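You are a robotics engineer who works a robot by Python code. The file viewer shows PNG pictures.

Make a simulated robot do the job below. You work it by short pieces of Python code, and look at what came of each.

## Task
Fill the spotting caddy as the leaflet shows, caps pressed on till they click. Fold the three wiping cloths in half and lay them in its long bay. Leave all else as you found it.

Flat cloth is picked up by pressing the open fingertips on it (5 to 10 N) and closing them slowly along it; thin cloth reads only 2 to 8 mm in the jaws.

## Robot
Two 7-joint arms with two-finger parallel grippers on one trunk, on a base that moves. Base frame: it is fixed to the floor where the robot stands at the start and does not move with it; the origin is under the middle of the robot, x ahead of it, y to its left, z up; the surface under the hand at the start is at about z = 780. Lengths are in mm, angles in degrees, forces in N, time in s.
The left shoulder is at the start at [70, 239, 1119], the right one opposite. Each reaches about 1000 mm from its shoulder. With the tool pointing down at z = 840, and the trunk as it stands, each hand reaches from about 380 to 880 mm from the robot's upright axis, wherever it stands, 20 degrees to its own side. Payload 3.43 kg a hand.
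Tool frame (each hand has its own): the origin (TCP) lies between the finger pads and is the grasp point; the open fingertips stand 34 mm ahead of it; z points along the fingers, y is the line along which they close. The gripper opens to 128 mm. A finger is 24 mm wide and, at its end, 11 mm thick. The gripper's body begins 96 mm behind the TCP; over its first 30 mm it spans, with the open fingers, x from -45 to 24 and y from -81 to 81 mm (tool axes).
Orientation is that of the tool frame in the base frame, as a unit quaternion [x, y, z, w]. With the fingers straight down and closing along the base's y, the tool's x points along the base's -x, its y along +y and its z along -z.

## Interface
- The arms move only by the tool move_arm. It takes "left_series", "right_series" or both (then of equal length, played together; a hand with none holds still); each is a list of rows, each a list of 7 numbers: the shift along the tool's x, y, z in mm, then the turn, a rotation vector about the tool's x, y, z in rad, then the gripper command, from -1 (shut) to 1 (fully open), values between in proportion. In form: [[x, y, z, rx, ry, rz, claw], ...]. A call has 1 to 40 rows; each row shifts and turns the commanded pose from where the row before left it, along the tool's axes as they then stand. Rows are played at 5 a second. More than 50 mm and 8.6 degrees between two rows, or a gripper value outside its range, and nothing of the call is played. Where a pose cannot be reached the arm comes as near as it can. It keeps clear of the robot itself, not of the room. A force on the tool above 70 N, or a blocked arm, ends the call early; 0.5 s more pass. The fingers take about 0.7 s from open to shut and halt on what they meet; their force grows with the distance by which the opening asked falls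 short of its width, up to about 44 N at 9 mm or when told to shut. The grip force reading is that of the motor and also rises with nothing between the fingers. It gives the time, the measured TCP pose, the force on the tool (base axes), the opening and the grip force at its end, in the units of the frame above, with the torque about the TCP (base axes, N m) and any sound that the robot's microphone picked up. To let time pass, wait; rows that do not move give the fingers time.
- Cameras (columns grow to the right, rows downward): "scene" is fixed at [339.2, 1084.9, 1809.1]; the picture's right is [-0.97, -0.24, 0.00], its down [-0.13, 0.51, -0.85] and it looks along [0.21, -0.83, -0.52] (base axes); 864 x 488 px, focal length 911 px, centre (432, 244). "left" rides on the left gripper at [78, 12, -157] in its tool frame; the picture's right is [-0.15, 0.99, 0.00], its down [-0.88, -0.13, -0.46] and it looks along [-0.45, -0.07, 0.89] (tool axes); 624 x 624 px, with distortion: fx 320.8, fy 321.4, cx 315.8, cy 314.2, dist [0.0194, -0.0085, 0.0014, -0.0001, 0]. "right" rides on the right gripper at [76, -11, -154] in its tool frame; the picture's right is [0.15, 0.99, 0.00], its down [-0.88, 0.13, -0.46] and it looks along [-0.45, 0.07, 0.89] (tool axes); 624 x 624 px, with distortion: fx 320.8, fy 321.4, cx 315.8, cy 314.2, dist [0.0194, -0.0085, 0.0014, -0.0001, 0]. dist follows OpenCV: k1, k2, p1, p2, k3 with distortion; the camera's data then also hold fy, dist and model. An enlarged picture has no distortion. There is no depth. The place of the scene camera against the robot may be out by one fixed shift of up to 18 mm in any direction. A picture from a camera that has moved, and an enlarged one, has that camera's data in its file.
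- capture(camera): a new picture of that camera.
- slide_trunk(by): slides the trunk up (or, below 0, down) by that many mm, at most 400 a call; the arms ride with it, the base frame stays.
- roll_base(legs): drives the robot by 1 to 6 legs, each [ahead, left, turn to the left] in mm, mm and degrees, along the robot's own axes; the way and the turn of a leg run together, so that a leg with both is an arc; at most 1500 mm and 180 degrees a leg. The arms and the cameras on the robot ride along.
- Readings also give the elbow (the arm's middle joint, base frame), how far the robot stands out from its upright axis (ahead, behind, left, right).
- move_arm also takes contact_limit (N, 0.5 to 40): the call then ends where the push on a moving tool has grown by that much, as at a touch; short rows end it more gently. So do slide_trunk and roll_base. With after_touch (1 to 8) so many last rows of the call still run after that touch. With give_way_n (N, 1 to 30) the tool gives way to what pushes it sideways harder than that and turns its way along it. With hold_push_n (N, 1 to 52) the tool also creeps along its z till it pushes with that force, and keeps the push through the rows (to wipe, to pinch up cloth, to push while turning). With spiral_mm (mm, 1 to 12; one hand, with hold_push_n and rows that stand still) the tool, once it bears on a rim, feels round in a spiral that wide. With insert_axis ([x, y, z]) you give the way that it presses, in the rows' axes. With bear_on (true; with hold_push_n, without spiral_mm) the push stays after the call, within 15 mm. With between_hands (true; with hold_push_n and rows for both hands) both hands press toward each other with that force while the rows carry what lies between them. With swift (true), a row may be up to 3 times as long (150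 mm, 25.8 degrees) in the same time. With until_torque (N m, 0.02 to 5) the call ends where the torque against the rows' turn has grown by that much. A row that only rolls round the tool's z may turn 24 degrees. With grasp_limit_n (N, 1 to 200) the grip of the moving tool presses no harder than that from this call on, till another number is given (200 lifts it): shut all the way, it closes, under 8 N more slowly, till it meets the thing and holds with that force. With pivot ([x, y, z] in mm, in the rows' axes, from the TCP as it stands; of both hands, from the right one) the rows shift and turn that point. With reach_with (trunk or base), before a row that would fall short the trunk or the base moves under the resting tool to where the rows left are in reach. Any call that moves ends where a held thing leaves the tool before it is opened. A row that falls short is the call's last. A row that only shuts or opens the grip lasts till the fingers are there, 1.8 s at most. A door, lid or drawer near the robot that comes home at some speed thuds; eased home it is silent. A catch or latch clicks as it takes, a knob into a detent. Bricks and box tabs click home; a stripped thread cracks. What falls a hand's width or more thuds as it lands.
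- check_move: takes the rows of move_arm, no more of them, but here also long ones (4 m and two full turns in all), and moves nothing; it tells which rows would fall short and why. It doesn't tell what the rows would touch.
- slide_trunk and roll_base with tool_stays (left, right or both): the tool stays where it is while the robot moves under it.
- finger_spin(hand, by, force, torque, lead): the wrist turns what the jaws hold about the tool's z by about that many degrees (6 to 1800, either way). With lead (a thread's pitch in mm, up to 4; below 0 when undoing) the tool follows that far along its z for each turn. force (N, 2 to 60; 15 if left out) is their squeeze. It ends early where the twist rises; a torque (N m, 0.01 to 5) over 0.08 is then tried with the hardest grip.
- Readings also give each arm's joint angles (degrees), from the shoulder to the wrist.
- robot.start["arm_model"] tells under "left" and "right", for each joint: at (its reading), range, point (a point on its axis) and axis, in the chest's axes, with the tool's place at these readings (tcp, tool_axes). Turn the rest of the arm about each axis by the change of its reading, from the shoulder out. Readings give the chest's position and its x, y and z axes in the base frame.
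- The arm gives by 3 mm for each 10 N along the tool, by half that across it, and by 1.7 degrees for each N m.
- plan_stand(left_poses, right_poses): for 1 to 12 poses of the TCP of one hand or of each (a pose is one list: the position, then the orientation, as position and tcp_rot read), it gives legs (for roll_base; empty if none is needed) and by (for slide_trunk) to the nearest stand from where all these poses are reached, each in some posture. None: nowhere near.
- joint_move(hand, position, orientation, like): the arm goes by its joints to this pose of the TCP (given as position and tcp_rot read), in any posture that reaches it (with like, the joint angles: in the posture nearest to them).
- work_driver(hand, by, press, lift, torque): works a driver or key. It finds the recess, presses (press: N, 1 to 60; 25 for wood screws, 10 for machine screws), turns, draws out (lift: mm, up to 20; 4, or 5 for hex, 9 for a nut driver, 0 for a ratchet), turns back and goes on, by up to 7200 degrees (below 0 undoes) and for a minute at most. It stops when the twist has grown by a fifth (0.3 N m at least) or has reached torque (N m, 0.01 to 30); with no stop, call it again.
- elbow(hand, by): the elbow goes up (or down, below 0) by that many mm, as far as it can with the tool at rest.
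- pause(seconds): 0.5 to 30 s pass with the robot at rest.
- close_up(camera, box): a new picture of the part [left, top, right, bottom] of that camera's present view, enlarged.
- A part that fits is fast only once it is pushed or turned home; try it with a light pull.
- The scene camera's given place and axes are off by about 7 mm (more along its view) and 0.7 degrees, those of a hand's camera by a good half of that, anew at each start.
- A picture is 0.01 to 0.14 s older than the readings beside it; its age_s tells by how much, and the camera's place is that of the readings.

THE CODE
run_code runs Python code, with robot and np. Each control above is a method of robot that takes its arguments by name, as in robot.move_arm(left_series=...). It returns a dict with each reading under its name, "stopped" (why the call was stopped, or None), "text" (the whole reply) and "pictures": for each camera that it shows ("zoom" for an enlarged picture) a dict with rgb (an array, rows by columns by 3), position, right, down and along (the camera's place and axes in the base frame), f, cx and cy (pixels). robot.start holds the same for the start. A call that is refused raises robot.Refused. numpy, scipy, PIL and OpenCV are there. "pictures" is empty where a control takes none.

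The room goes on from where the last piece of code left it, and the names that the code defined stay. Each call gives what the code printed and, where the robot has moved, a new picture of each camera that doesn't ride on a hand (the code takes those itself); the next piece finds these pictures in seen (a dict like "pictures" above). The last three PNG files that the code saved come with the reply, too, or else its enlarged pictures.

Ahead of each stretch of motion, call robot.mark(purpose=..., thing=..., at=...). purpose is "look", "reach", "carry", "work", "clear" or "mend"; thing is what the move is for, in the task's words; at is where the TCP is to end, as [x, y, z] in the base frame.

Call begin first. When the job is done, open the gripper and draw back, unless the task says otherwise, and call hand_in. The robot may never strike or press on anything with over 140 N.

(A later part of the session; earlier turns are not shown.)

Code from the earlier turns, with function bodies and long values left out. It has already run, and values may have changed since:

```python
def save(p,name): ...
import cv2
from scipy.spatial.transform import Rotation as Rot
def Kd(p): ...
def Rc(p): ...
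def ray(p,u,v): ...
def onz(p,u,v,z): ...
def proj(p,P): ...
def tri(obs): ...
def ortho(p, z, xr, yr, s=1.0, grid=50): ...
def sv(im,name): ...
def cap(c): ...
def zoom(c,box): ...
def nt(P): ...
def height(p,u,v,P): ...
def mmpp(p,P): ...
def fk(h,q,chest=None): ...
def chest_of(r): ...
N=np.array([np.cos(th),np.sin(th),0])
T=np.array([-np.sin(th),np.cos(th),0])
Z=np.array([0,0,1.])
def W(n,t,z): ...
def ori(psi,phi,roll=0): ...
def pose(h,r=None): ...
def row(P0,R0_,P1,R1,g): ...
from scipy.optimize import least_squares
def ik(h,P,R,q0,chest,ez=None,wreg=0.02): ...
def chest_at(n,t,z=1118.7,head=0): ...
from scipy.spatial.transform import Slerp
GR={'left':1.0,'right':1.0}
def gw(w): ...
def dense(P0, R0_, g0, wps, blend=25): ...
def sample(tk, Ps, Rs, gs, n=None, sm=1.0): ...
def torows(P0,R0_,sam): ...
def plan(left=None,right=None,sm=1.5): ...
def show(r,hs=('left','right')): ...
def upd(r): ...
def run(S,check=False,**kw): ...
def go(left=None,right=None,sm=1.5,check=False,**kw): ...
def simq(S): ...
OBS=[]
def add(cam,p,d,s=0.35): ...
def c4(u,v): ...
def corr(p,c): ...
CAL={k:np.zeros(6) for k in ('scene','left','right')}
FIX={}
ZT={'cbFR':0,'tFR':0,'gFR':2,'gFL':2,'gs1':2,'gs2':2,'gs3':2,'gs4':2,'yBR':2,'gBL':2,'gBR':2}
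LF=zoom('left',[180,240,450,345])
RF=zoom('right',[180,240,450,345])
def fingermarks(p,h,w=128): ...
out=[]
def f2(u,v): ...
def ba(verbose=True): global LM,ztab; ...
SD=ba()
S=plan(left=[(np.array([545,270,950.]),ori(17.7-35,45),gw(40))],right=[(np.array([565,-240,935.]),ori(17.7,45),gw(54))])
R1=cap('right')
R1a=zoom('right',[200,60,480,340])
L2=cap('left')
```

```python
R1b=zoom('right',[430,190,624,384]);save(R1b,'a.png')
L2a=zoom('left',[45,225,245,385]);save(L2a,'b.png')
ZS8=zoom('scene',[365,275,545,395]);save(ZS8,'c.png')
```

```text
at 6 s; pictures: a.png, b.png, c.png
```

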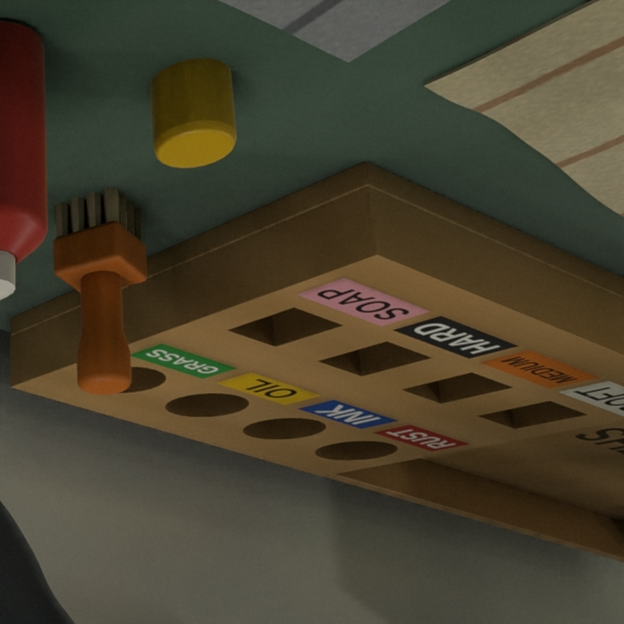

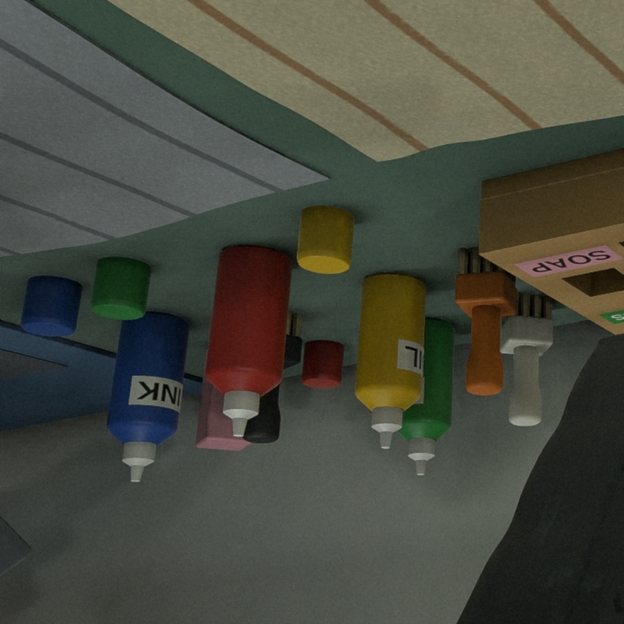

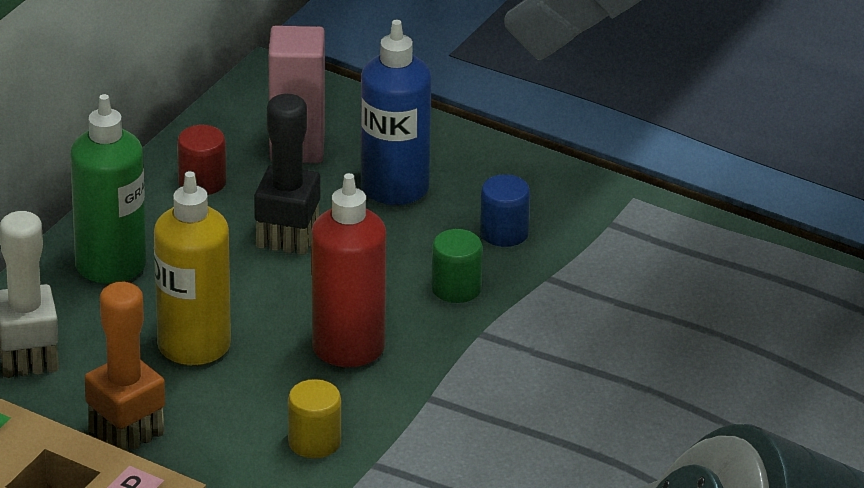

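```python
add('scene',ZS8,{'tipG':(104,97),'tipY':(190,174),'tipR':(349,176),'tipB':(396,22),'capR':(201,138),'capB':(505,189),'capG':(457,244),'capY':(315,395),'gBR':(633,198),'gs1':(612,225),'gs2':(549,279),'gs3':(481,335),'gs4':(432,400)})
add('left',L2a,{'tipG':(420,474),'tipY':(385,447),'tipR':(238,435),'tipB':(135,481),'capR':(322,381),'capB':(48,326),'capG':(119,310),'capY':(324,264),'gBL':(331,179),'yBR':(377,162),'cbFR':(482,181),'ctFR':(479,252)})
add('right',R1a,{'tipG':(360,583),'tipY':(476,566),'tipR':(503,513),'tipB':(211,479),'capB':(300,254),'capG':(411,296),'gBR':(208,47),'gs1':(280,81),'gs2':(409,159),'gs3':(513,226)})
add('right',R1b,{'capY':(195,148),'gBL':(349,62),'yBR':(425,86),'cbFR':(366,161),'ctFR':(378,255),'ctBR':(11,387),'h1':(207,404),'h2':(285,428),'h3':(356,450),'s0BR':(229,329),'s0FL':(342,325),'s0BL':(276,346),'s3BR':(479,416),'s3FL':(587,414)})
SD=ba()
for k in ['h0','h1','h2','h3','tipR','tipY','tipG','tipB','capR','capB','capG','capY','shB']: print(k,nt(LM[k]),SD[k])
robot.mark(purpose='reach',thing='red RUST bottle',at=list(W(565,60,935)))
r=upd(robot.roll_base(legs=[[46,298,-17.7]]));show(r);print(r['robot x, y, heading'],r['chest position'])
R2=cap('right');L3=cap('left');save(R2,'a.png');save(L3,'b.png')
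```

```text
rms 0.48 ztab 778.6 +- 0.7
{'scene': [0.68, 8.44, -1.13, -0.04, 0.4, 0.16], 'left': [1.19, -1.29, -8.65, -0.44, -0.58, 0.57], 'right': [-6.34, -2.51, -12.56, -0.06, -0.1, 0.13]}
h0 [770.9 235.5 815.1] [1.2 1.2 1.2]
h1 [770.1 288.  815.7] [0.7 0.7 0.9]
h2 [769.7 340.4 815.9] [0.8 0.7 0.9]
h3 [769.7 392.3 815.9] [0.8 0.7 1. ]
tipR [661.8  62.3 871.3] [0.5 0.7 0.6]
tipY [719.8  96.8 871.2] [0.6 0.7 0.7]
tipG [783.9  69.3 871.1] [0.7 0.8 0.7]
tipB [706.1 -48.9 870.9] [0.7 0.8 0.7]
capR [786.   -6.3 801.8] [1.2 2.4 1.5]
capB [646.  -45.5 802.6] [0.5 0.7 0.7]
capG [643.7   1.3 802.8] [0.5 0.7 0.7]
capY [640.8 123.4 803.9] [0.5 0.7 0.7]
shB [ 600.3  711.3 1147.1] [1.4 1.1 1.1]
t 8.3 stopped None
left ntz [558.5 548.9 949. ] F [2.  1.5 2.1] w 40.1 gf 0.1 q [  88.   70.  -88.  138. -123.   58. -130.] elb [ 254.  929. 1113.]
right ntz [565.3  59.4 935. ] F [-1.1  2.4  1.3] w 54.0 gf 0.0 q [  90.   55.  -94.  142. -138.   86.  -91.] elb [ 340. -273. 1118.]
[92.2, 284.6, -18.0] [96.6, 285.9, 1117.7]
at 8 s; pictures: scene, a.png, b.png
```

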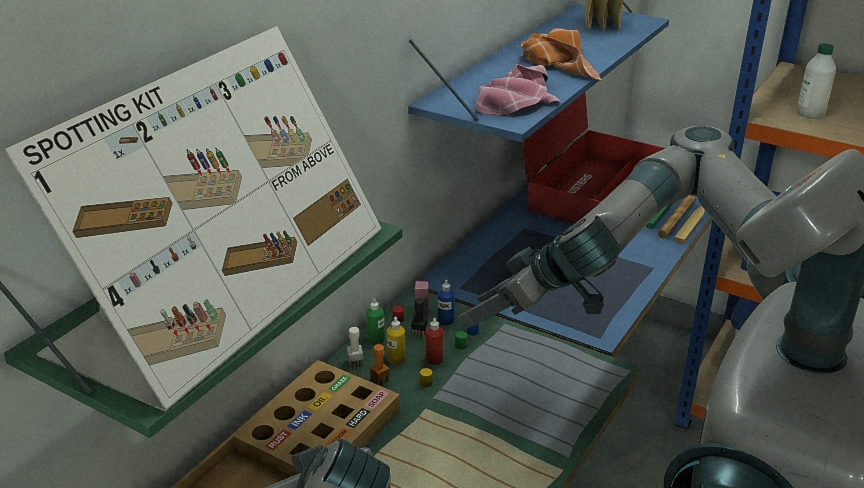

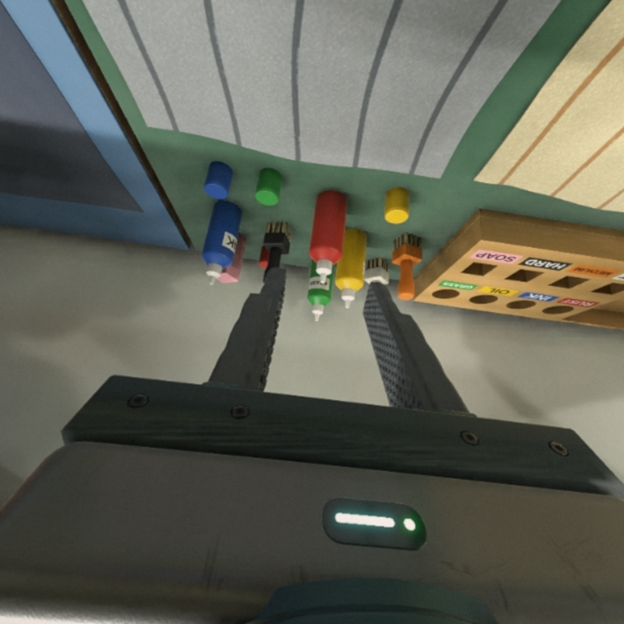

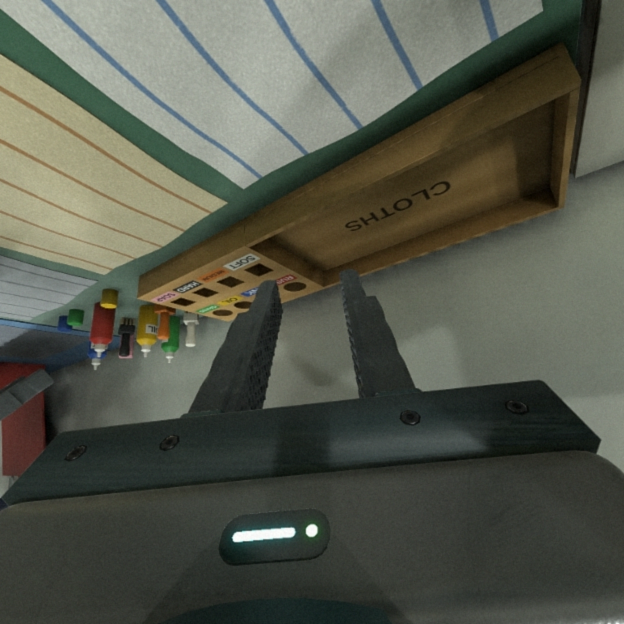

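```python
def overlay(p,cam,keys,name,gam=0.75):
    im=np.clip((np.asarray(p['rgb'])/255.)**gam*255,0,255).astype(np.uint8).copy(); q=corr(p,CAL[cam]); o={}
    for k in keys:
        X=LM[k] if isinstance(k,str) else k
        u,v=proj(q,X)[0]
        if 0<=u<im.shape[1] and 0<=v<im.shape[0]:
            cv2.circle(im,(int(round(u)),int(round(v))),2,(0,255,255),-1)
            if isinstance(k,str): o[k]=(round(float(u),1),round(float(v),1))
    sv(im,name); print(name,o)
KEY=[k for k in LM if not k.startswith('fin')]
R2a=zoom('right',[195,140,425,340]);overlay(R2a,'right',KEY,'a.png')
R2b=zoom('right',[410,160,624,340]);overlay(R2b,'right',KEY,'b.png')
L3a=zoom('left',[130,170,340,340]);overlay(L3a,'left',KEY,'c.png')
```

```text
a.png {'capB': (59.0, 178.9), 'capG': (196.1, 196.4), 'capR': (193.3, 377.3), 'capY': (547.4, 248.2), 'ctBR': (592.2, 476.8), 'gs2': (121.7, 55.6), 'gs3': (280.9, 94.9), 'gs4': (434.7, 112.9), 'tipB': (44.1, 430.1), 'tipG': (329.9, 529.0), 'tipR': (346.1, 425.6), 'tipY': (413.1, 493.7)}
b.png {'bBL': (430.5, 520.2), 'cbFR': (205.8, 189.4), 'ctBR': (10.2, 461.5), 'ctFR': (210.6, 282.9), 'gBL': (90.8, 102.2), 'h0': (104.3, 440.7), 'h1': (216.3, 457.0), 'h2': (326.0, 472.7), 'h3': (432.8, 487.7), 's0BL': (216.3, 389.1), 's0BR': (149.7, 379.2), 's0FL': (259.6, 358.1), 's0FR': (186.0, 346.9), 's1BL': (341.9, 407.1), 's1BR': (279.8, 398.8), 's1FL': (394.9, 377.7), 's2BL': (468.7, 425.9), 's2BR': (404.4, 417.0), 's2FL': (532.4, 398.4), 's2FR': (458.9, 387.3), 's3BL': (592.5, 443.9), 's3BR': (527.9, 434.8), 's3FR': (591.5, 406.4), 'yBR': (187.7, 107.7)}
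c.png {'bBL': (581.2, 409.6), 'bFL': (341.8, 281.7), 'capR': (60.3, 554.0), 'cbFR': (27.0, 374.1), 'ctBR': (288.8, 508.8), 'ctFR': (20.0, 441.4), 'h0': (274.1, 483.2), 'h1': (338.3, 460.1), 'h2': (410.0, 434.3), 'h3': (489.2, 405.4), 's0BL': (196.6, 451.6), 's0BR': (163.2, 465.2), 's0FL': (151.3, 437.8), 's0FR': (117.6, 452.4), 's1BL': (265.4, 423.0), 's1BR': (227.5, 439.1), 's1FL': (219.2, 407.5), 's2BL': (341.4, 391.9), 's2BR': (299.7, 409.4), 's2FL': (295.7, 373.9), 's2FR': (254.9, 391.9), 's3BL': (427.0, 356.5), 's3BR': (380.2, 376.0), 's3FL': (384.0, 334.9), 's3FR': (337.1, 355.2), 'tipY': (45.0, 613.0)}
at 8 s; pictures: a.png, b.png, c.png
```

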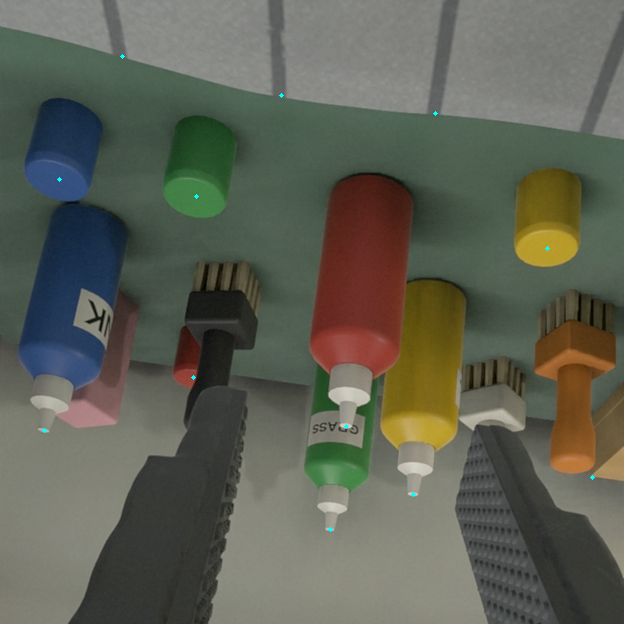

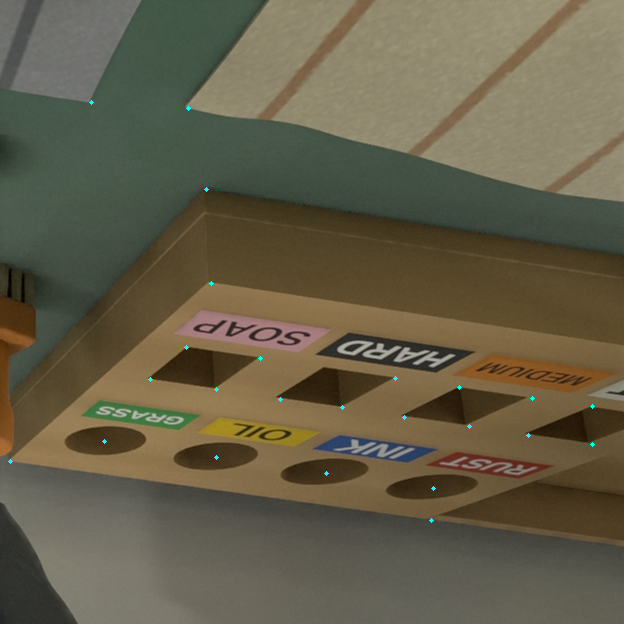

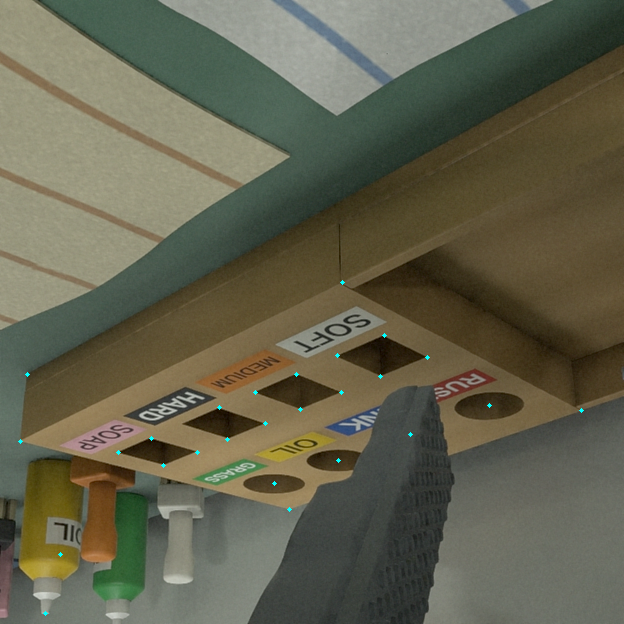

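```python
add('right',R2a,{'tipG':(330,528.5),'tipY':(413,493.5),'tipR':(346,426.5),'tipB':(43.5,431),'capB':(59,181),'capG':(196,198),'capY':(547,247.5),'gs2':(120,56),'gs3':(279,95),'gs4':(434,112)})
add('right',R2b,{'gBL':(91,102),'yBR':(187,107),'cbFR':(206,190),'ctFR':(211,283),'h0':(105,440),'h1':(216,455.5),'h2':(324.5,471.5),'h3':(432,486.5),'s0BR':(149,379),'s0FL':(260,358),'s0BL':(216,388),'s1BR':(277,398),'s1FL':(395,378),'s2BR':(403,416),'s3BR':(527,434)})
add('left',L3a,{'h0':(274,484),'h3':(489,406),'bFL':(342,283),'ctFR':(20,441),'s3FL':(384,335),'s3BL':(427,357),'s3BR':(380,376),'s3FR':(337,356),'s2BL':(342,392),'s2FR':(255,392),'s1BL':(266,423),'s0BL':(198,452),'s0FR':(117,452),'tipY':(45,612)})
SD=ba()
for k in ['h0','h1','h2','h3','tipR','tipY','tipG','tipB','capR','capB','capG','capY']: print(k,nt(LM[k]),SD[k])
def tcp_for(G,R,s): return np.array(G,float)-s*R[:,2]
def xy(P,z): return np.array([P[0],P[1],z])
def shut(S,h,n=1,g=-1):
    P,R,_=S[h][-1]
    for hh in S:
        S[hh]=S[hh]+[(S[hh][-1][0],S[hh][-1][1],g if hh==h else S[hh][-1][2])]*n
    return S
ZT0=779.0
RB=ori(0,45)
G=xy(LM['tipR'],ZT0+52); P=tcp_for(G,RB,20)
robot.mark(purpose='reach',thing='red RUST bottle',at=list(P))
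S=shut(plan(right=[(P-30*RB[:,2],RB,gw(54),35),(P,RB,gw(54),20)]),'right')
r=run(S,grasp_limit_n=18)
print(r['text'])
z=zoom('right',[220,170,440,390]);save(z,'a.png')
z=zoom('scene',[380,290,524,371]);save(z,'b.png')
```

```text
rms 0.49 ztab 778.6 +- 0.5
{'scene': [-1.05, 8.93, -0.71, -0.06, 0.33, 0.18], 'left': [1.41, -1.6, -8.49, -0.44, -0.53, 0.59], 'right': [-6.53, -2.62, -12.61, -0.09, -0.12, 0.07]}
h0 [770.4 235.4 815.1] [0.5 0.5 0.6]
h1 [769.9 287.8 815.4] [0.5 0.4 0.6]
h2 [769.7 340.  815.6] [0.5 0.4 0.7]
h3 [769.5 392.  815.7] [0.4 0.4 0.6]
tipR [661.7  62.1 871.2] [0.4 0.4 0.5]
tipY [719.6  96.7 870.9] [0.4 0.4 0.5]
tipG [783.7  69.1 870.8] [0.5 0.5 0.6]
tipB [705.8 -49.1 870.8] [0.5 0.5 0.5]
capR [785.7  -6.6 801.7] [1.2 2.3 1.4]
capB [645.8 -45.6 802.7] [0.4 0.5 0.5]
capG [643.5   1.2 802.9] [0.4 0.4 0.5]
capY [640.5 123.2 803.7] [0.4 0.4 0.6]
t 12.2 stopped None
right ntz [646.7  61.  846.2] F [-1.3  2.4  1.4] w 30.8 gf 15.9 q [  81.   51.  -97.  125. -148.   74.  -95.] elb [ 360. -251. 1069.]
{"right joints allow a turn about the tool's z of": [320.0, -110.0]}
time_s: 12.2
left_position: [698.4, 352.6, 949.3]
left_tcp_rot: [0.36, 0.85, -0.153, 0.354]
left_force: [2.7, 0.6, 2.2]
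left_wrist_torque: [0.2, 0.48, -0.36]
left_grip_width: 40.1
left_grasp_force: 0.0
left_joint angles: [88.0, 69.7, -87.9, 138.1, -123.3, 57.6, -129.9]
left_elbow: [524.0, 808.0, 1112.9]
right_position: [634.6, -138.5, 846.2]
right_tcp_rot: [0.142, 0.913, -0.06, 0.377]
right_force: [-0.5, 2.7, 1.4]
right_wrist_torque: [-0.26, 0.06, -0.27]
right_grip_width: 30.8
right_grasp_force: 15.9
right_joint angles: [81.3, 50.8, -97.0, 124.9, -148.0, 73.9, -94.9]
right_elbow: [267.0, -349.0, 1069.0]
right joints allow a turn about the tool's z of: [320.0, -110.0]
trunk travel left (down, up): [-598.0, 342.0]
robot x, y, heading: [92.2, 284.6, -18.0]
stands out: [680.0, 300.0, 700.0, 620.0]
chest position: [96.5, 285.4, 1117.7]
chest axes: [[0.9509, -0.3094, -0.0034], [0.3094, 0.9509, -0.0003], [0.0033, -0.0008, 1.0]]
at 12 s; pictures: scene, a.png, b.png
```

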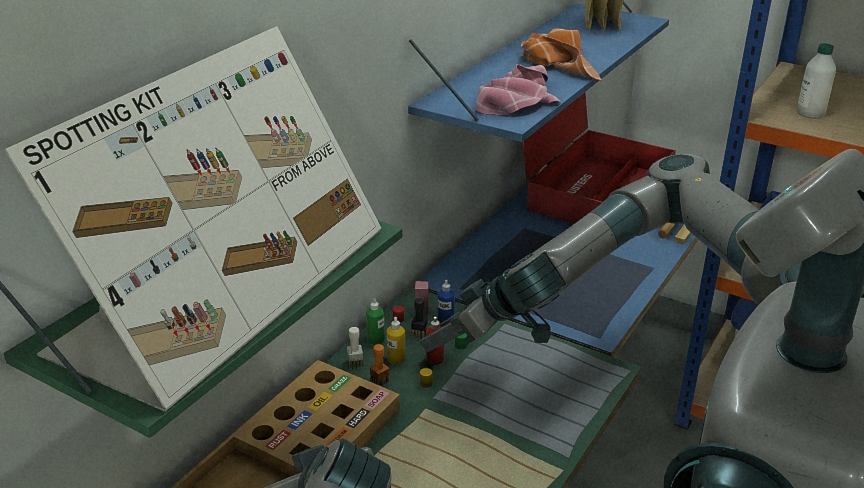

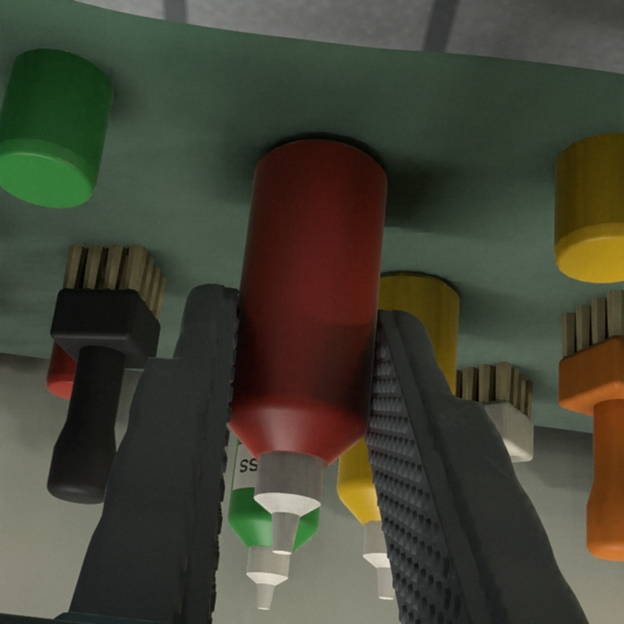

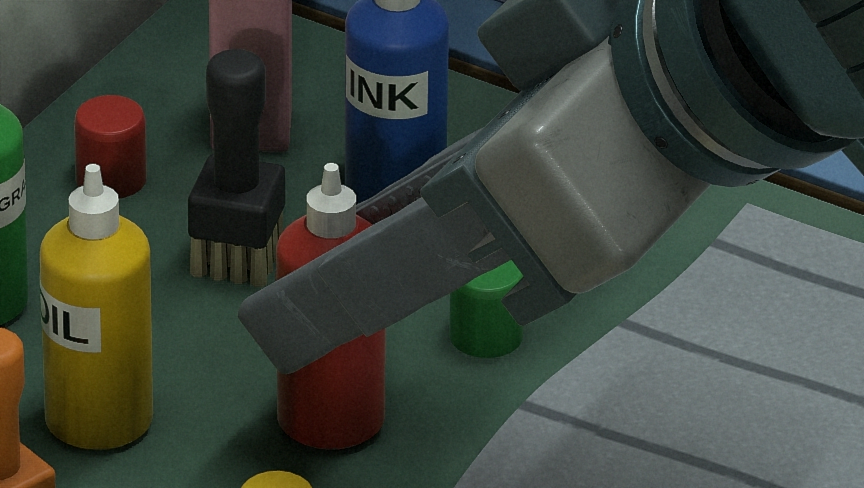

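```python
def C(p,cam): return corr(p,CAL[cam])
zs=z; zr=zoom('right',[220,170,440,390])
tip,e=tri([(C(zr,'right'),282,553),(C(zs,'scene'),332,167)]);print(nt(tip),e)
P,R=pose('right'); bot=xy(tip,ZT0); OFF=R.T@(bot-P); Rg=R.copy(); print(OFF)
def at(B,R=None): 
    R=Rg if R is None else R
    return np.array(B)-R@OFF
H=LM['h3']
robot.mark(purpose='carry',thing='red RUST bottle',at=list(at(xy(H,787))))
S=plan(right=[(at(W(658,64,835)),Rg,-1,25),(at(W(665,205,838)),Rg,-1,40),(at(xy(H,830)),Rg,-1,40),(at(xy(H,820)),Rg,-1,12)],sm=2)
r=run(S)
print(nt(pose('right')[0]+pose('right')[1]@OFF))
def circ(X,r,n=24): return [np.array(X)+r*(np.cos(a)*N+np.sin(a)*T) for a in np.linspace(0,2*np.pi,n,endpoint=False)]
def zat(cam,X,half):
    p=cap(cam);u,v=proj(C(p,cam),X)[0]
    return zoom(cam,[u-half*(1.77 if cam=='scene' else 1),v-half,u+half*(1.77 if cam=='scene' else 1),v+half])
def held(h='right'): P,R=pose(h); return P+R@OFF
B=held()
za=zat('right',B+30*Z,100);overlay(za,'right',circ(B,16,12)+[B+92*Z],'a.png')
zb=zat('scene',B+40*Z,45);overlay(zb,'scene',circ(B,16,12)+[B+92*Z],'b.png')
zc=zat('left',B+30*Z,60);overlay(zc,'left',circ(B,16,12)+[B+92*Z],'c.png')
```

```text
[661.   61.2 872.2] [0.0, 0.0]
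[37.3  0.4 57.7]
t 16.3 stopped None
right ntz [754.  392.2 889. ] F [-1.4  2.2  0.8] w 30.8 gf 15.7 q [  86.    4.  -94.   85. -139.   81.  -93.] elb [ 498.   64. 1086.]
{"right joints allow a turn about the tool's z of": [290.0, -100.0]}
[768.8 392.5 821.9]
a.png {}
b.png {}
c.png {}
at 16 s; pictures: scene, a.png, b.png, c.png
```

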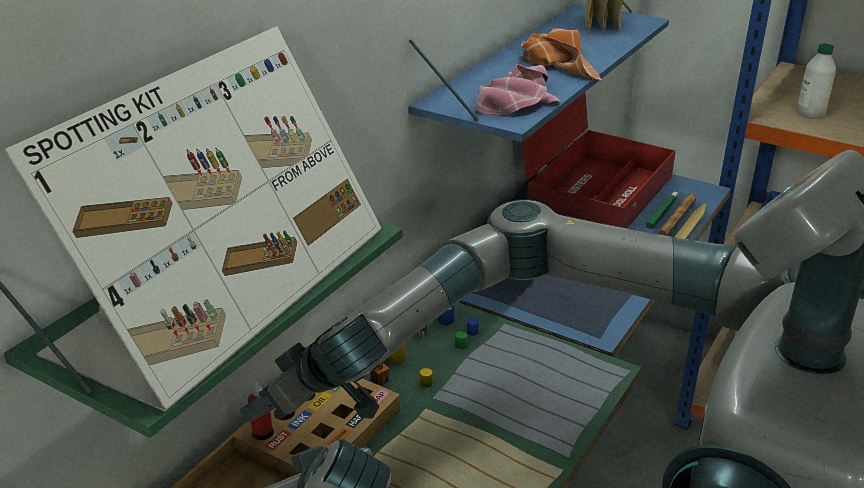

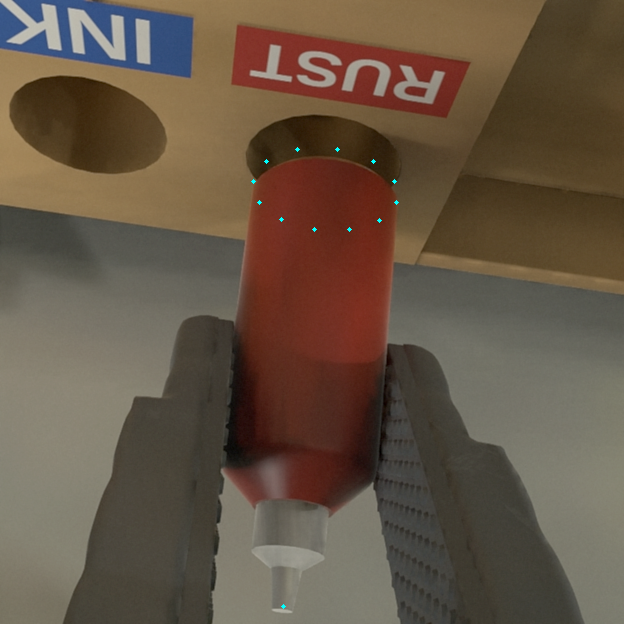

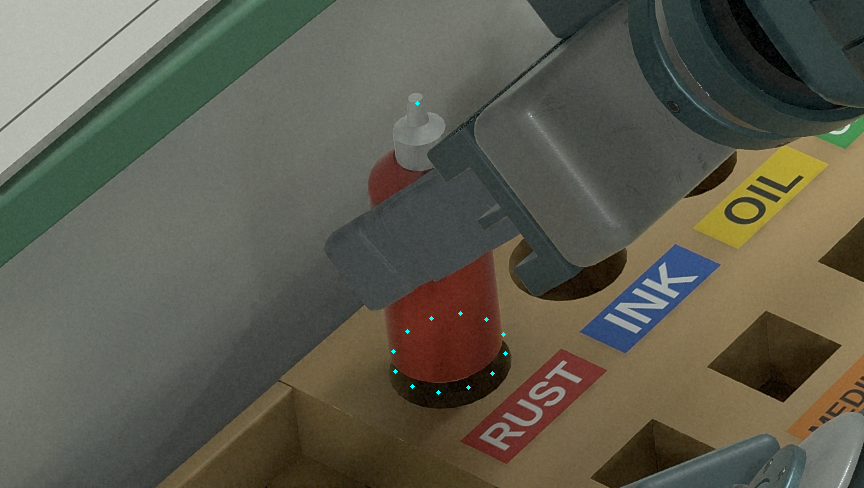

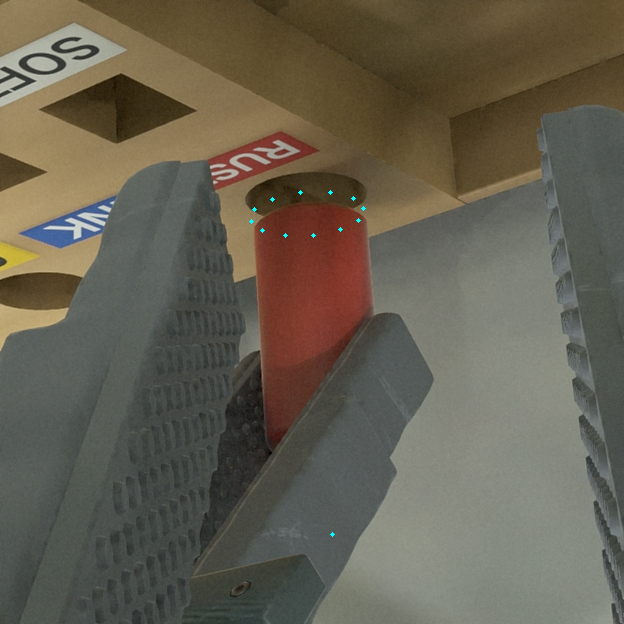

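```python
def line(h,P1,R1=None,step=5,g=None):
    P0,R0_=pose(h); R1=R0_ if R1 is None else R1; n=max(1,int(np.ceil(np.linalg.norm(P1-P0)/step)))
    sl=Slerp([0,1],Rot.from_matrix(np.array([R0_,R1])))
    return {h:[(P0+(P1-P0)*k/n,sl(k/n).as_matrix(),GR[h] if g is None else g) for k in range(1,n+1)]}
r=run(line('right',at(xy(H,782)),Rg,step=4),contact_limit=5)
print(nt(held()))
zb=zat('scene',held()+50*Z,45);overlay(zb,'scene',[held()+93*Z],'b.png')
```

```text
t 19.0 stopped stopped in row 10 (right hand): the force on the tool changed by as much as was asked; the commanded pose now lies on the row's line, as far along as the tool got
right ntz [756.  392.8 855.3] F [-1.   1.4  2.3] w 30.8 gf 15.9 q [  84.    3.  -96.   83. -141.   79.  -92.] elb [ 496.   69. 1068.]
{"right joints allow a turn about the tool's z of": [290.0, -110.0], 'stopped in row 10 (right hand)': "the force on the tool changed by as much as was asked; the commanded pose now lies on the row's line, as far along as the tool got"}
[770.1 392.7 788. ]
b.png {}
at 19 s; pictures: scene, b.png
```

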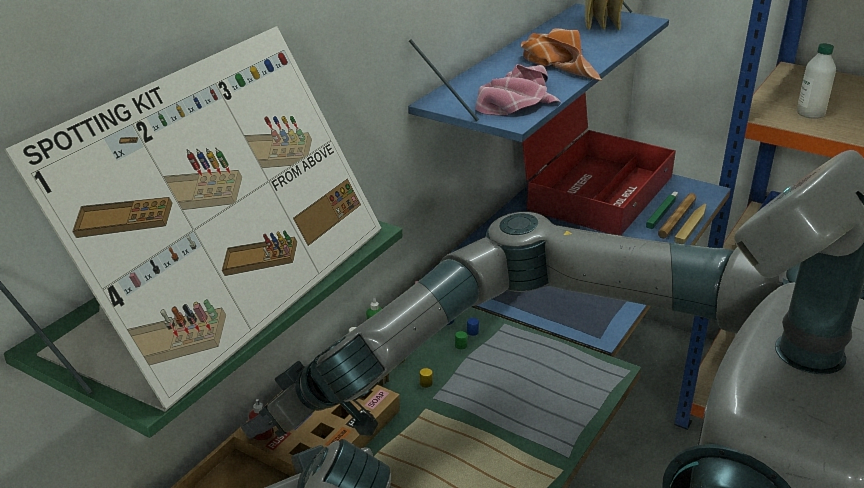

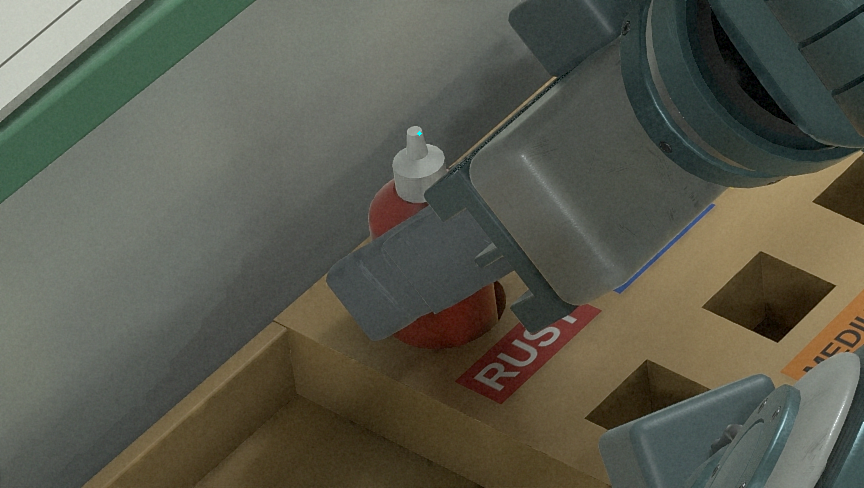

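```python
def release(h,w):
    P,R=pose(h); return run({h:[(P,R,gw(w))]})
def fetch_bottle(tipname,name,wopen=50):
    P0,R0_=pose('right')
    robot.mark(purpose='clear',thing='bottle',at=list(P0-50*R0_[:,2]))
    release('right',40)
    G=xy(LM[tipname],ZT0+52); P=tcp_for(G,RB,20)
    robot.mark(purpose='reach',thing=name,at=list(P))
    n0,t0,z0=nt(P0); n1,t1,z1=nt(P)
    wp=[(P0-55*R0_[:,2],RB,gw(40),25),(W(min(n1-45,650),min(t0-80,170),905),RB,gw(wopen),42),(P-60*RB[:,2],RB,gw(wopen),42),(P,RB,gw(wopen),22)]
    return run(shut(plan(right=wp,sm=2),'right'),grasp_limit_n=18)
r=fetch_bottle('tipB','blue INK bottle')
def look_held(X,keys=[]):
    global za,zb
    za=zat('right',X,100);overlay(za,'right',keys,'a.png')
    zb=zat('scene',X,45);overlay(zb,'scene',keys,'b.png')
look_held(LM['tipB']-45*Z,['tipB'])
```

```text
t 19.6 stopped None
right ntz [755.1 392.8 854.9] F [-0.9  2.7  1.5] w 39.8 gf 0.1 q [  84.    3.  -96.   83. -141.   79.  -92.] elb [ 497.   68. 1068.]
{'left_mean force': [2.46, 0.66, 2.13], 'right_mean force': [-0.43, 2.34, 1.74], "right joints allow a turn about the tool's z of": [290.0, -110.0]}
t 25.4 stopped None
right ntz [693.7 -51.  842.7] F [-2.1  2.1  3.3] w 30.8 gf 15.9 q [  83.   61.  -98.  114. -142.   56. -109.] elb [ 303. -298. 1084.]
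{"right joints allow a turn about the tool's z of": [350.0, -90.0]}
a.png {'tipB': (293.3, 534.3)}
b.png {'tipB': (436.5, 137.8)}
at 25 s; pictures: scene, a.png, b.png
```

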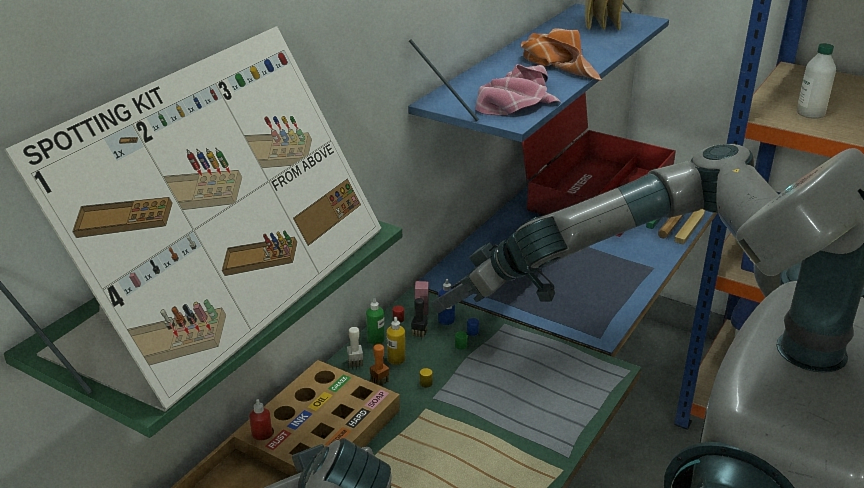

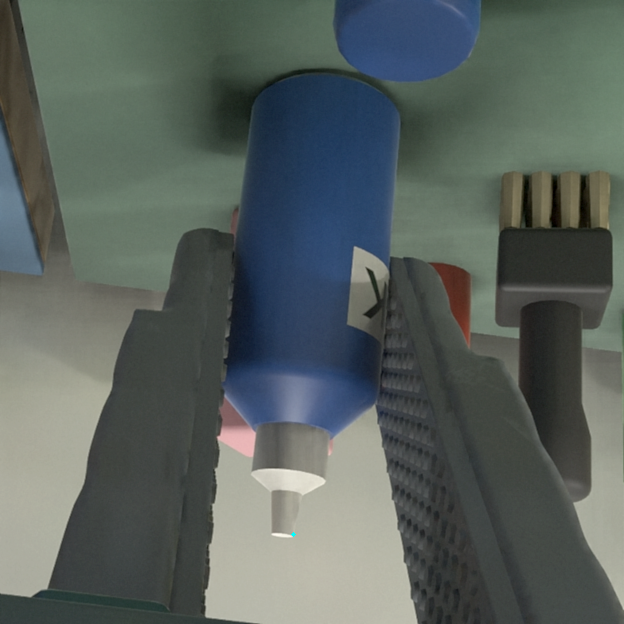

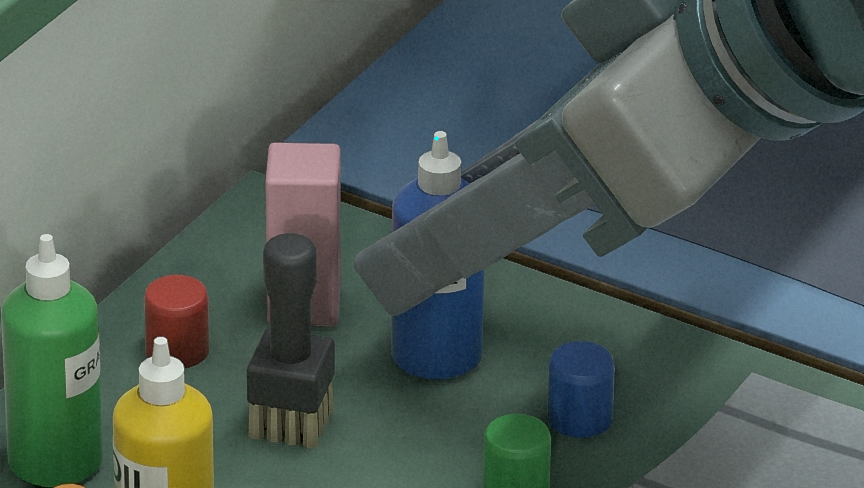

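```python
def ff(h,P):
    d=(np.array(P)-pose(h)[0])@T
    return np.array(P)-d*W(-0.0033,0.003,0.0055) if h=='right' else np.array(P)
def set_off(tip):
    global OFF,Rg
    P,R=pose('right'); OFF=R.T@(xy(tip,ZT0)-P); Rg=R.copy(); print('off',OFF, 'tilt vs plan',np.degrees(Rot.from_matrix(R@RB.T).as_rotvec()).round(2))
def carry_bottle(hole,name,via):
    H=LM[hole]
    robot.mark(purpose='carry',thing=name,at=list(at(xy(H,788))))
    wp=[(at(v),Rg,-1,25 if i==0 else 40) for i,v in enumerate(via)]+[(ff('right',at(xy(H,830))),Rg,-1,40),(ff('right',at(xy(H,820))),Rg,-1,12)]
    run(plan(right=wp,sm=2)); B=held(); print('held',nt(B),'hole',nt(H))
    look_held(B+35*Z,circ(B,16,12)+[B+93*Z])
tip,e=tri([(C(za,'right'),283,535),(C(zb,'scene'),440,134)]);print(nt(tip),e)
set_off(tip)
carry_bottle('h2','blue INK bottle',[W(695,-50,825),W(665,-5,836),W(665,205,838)])
```

```text
[705.6 -51.1 871.2] [0.0, 0.0]
off [36.6 -0.6 53.5] tilt vs plan [ 0.4 -0.   0.2]
t 29.2 stopped None
right ntz [758.7 340.7 880.6] F [-1.2  2.4  0.9] w 30.8 gf 16.0 q [  86.   10.  -95.   90. -139.   78.  -93.] elb [ 496.   14. 1085.]
{"right joints allow a turn about the tool's z of": [290.0, -110.0]}
held [770.6 340.6 816.9] hole [769.7 340.  815.6]
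a.png {}
b.png {}
at 29 s; pictures: scene, a.png, b.png
```

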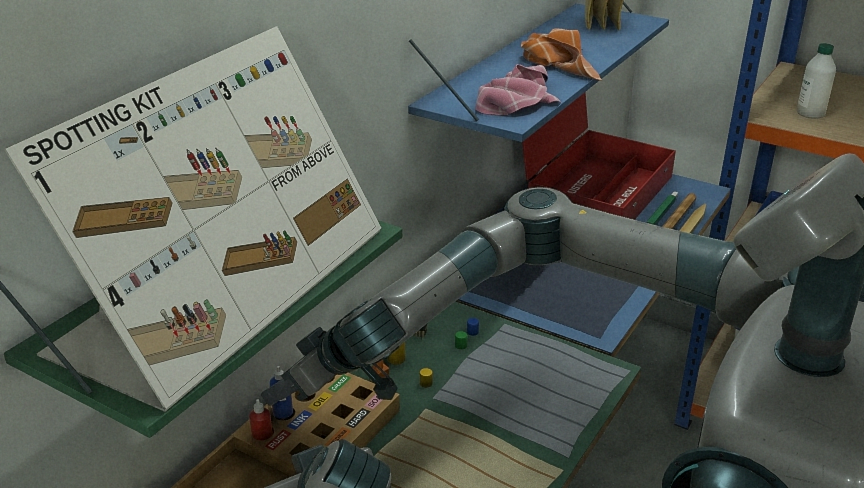

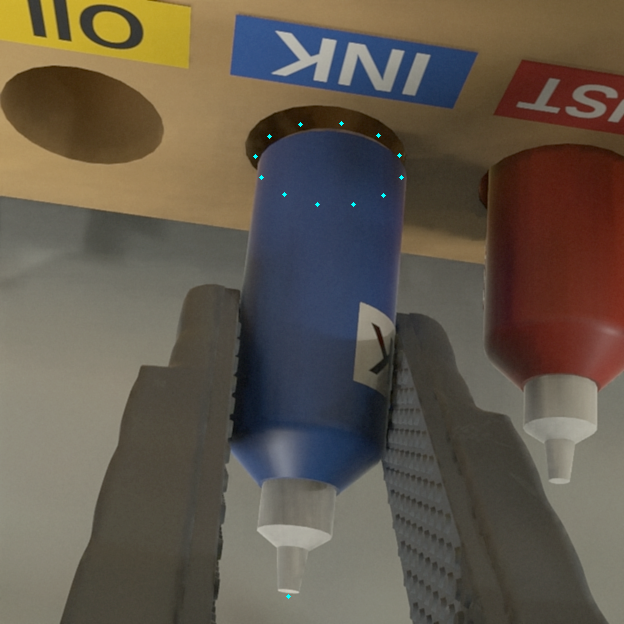

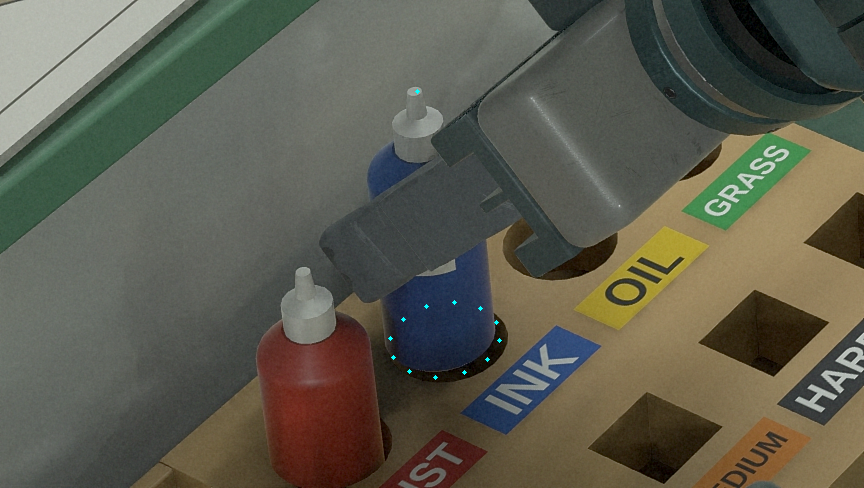

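```python
def ff(h,P): return np.array(P)
def carry_bottle(hole,name,via):
    H=LM[hole]
    robot.mark(purpose='carry',thing=name,at=list(at(xy(H,788))))
    wp=[(at(v),Rg,-1,25 if i==0 else 40) for i,v in enumerate(via)]+[(at(xy(H,832)),Rg,-1,40),(at(xy(H,822)),Rg,-1,12)]
    run(plan(right=wp,sm=2)); B=held(); print('held',nt(B),'hole',nt(H))
    look_held(B+35*Z,circ(B,16,12)+[B+93*Z])
def sink(h,Pend,R,z_align,step=4.5,limit=5,**kw):
    # lateral correction is made in the first rows, then straight down
    P0,R0_=pose(h); S=line(h,Pend,R,step)
    S[h]=[(np.array([*(P0[:2]+(Pend[:2]-P0[:2])*min(1,(P0[2]-P[2])/max(z_align,1e-3))),P[2]]),R_,g) for P,R_,g in S[h]]
    return run(S,contact_limit=limit,**kw)
r=sink('right',at(xy(LM['h2'],782)+W(-0.3,-0.3,0)),Rg,3)
print(nt(held()))
if held()[2]<791:
    r=fetch_bottle('tipY','yellow OIL bottle',48)
    look_held(LM['tipY']-45*Z,['tipY'])
```

```text
t 31.5 stopped stopped in row 8 (right hand): the force on the tool changed by as much as was asked; the commanded pose now lies on the row's line, as far along as the tool got
right ntz [757.8 340.3 852.6] F [-0.9  0.8  2.5] w 30.8 gf 16.2 q [  84.   10.  -96.   89. -141.   77.  -92.] elb [ 495.   16. 1069.]
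{"right joints allow a turn about the tool's z of": [290.0, -110.0], 'stopped in row 8 (right hand)': "the force on the tool changed by as much as was asked; the commanded pose now lies on the row's line, as far along as the tool got"}
[769.7 339.9 788.9]
t 32.7 stopped None
right ntz [757.8 339.8 852.4] F [-1.5  2.6  1.2] w 39.8 gf 0.0 q [  84.   10.  -96.   89. -141.   77.  -92.] elb [ 495.   15. 1069.]
{'left_mean force': [2.2, 0.81, 1.98], 'right_mean force': [-0.69, 2.46, 1.66], "right joints allow a turn about the tool's z of": [290.0, -110.0]}
t 37.3 stopped None
right ntz [705.4  95.6 843.9] F [-1.4  2.8  1.2] w 30.8 gf 15.9 q [  84.   43.  -98.  114. -145.   70.  -96.] elb [ 401. -210. 1074.]
{"right joints allow a turn about the tool's z of": [310.0, -110.0]}
a.png {'tipY': (293.4, 533.2)}
b.png {'tipY': (432.7, 135.0)}
at 37 s; pictures: scene, a.png, b.png
```

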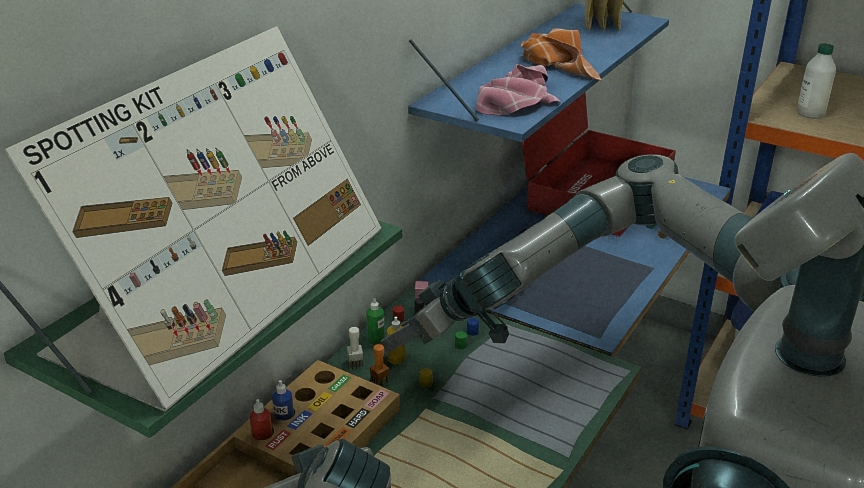

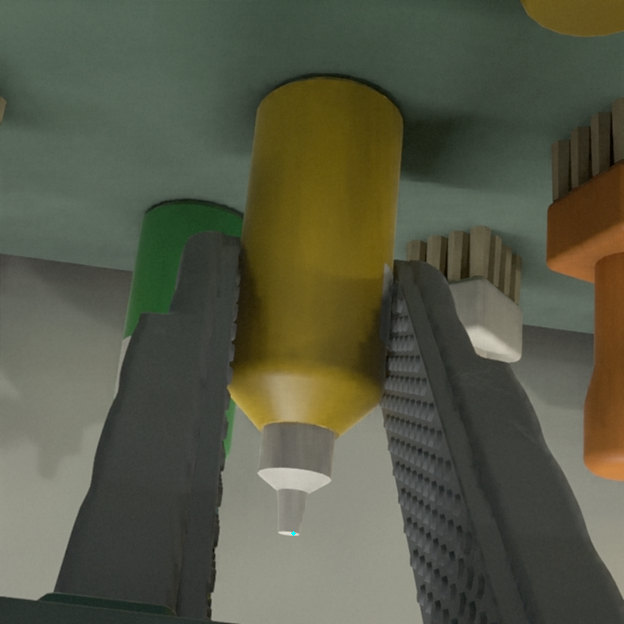

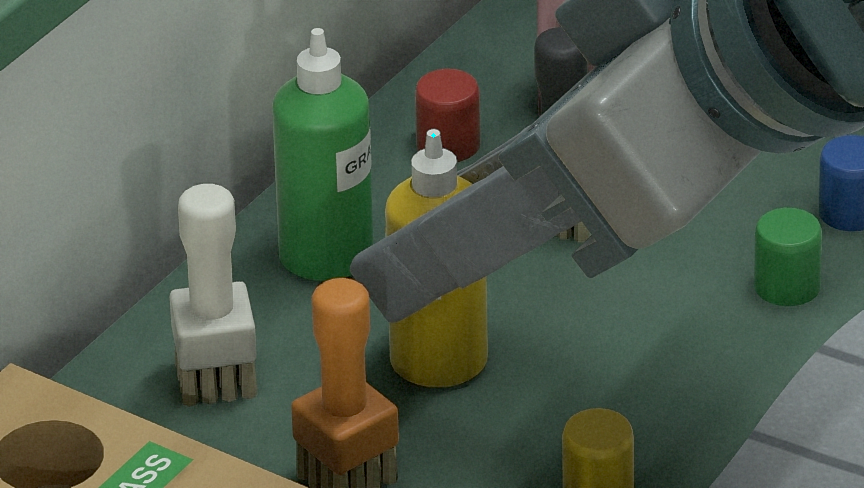

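```python
tip,e=tri([(C(za,'right'),288.5,533),(C(zb,'scene'),433,133)]);print(nt(tip),e)
set_off(tip)
carry_bottle('h1','yellow OIL bottle',[W(700,96,822),W(666,125,838),W(668,195,838)])
```

```text
[720.1  95.8 870.9] [0.0, 0.0]
off [35.4  0.1 56.4] tilt vs plan [ 0.1  0.1 -0.1]
t 40.0 stopped None
right ntz [755.1 288.1 888.1] F [-1.6  2.1  0.9] w 30.8 gf 15.8 q [  87.   17.  -95.   96. -139.   78.  -94.] elb [ 488.  -36. 1090.]
{"right joints allow a turn about the tool's z of": [300.0, -110.0]}
held [769.9 288.3 823.2] hole [769.9 287.8 815.4]
a.png {}
b.png {}
at 40 s; pictures: scene, a.png, b.png
```

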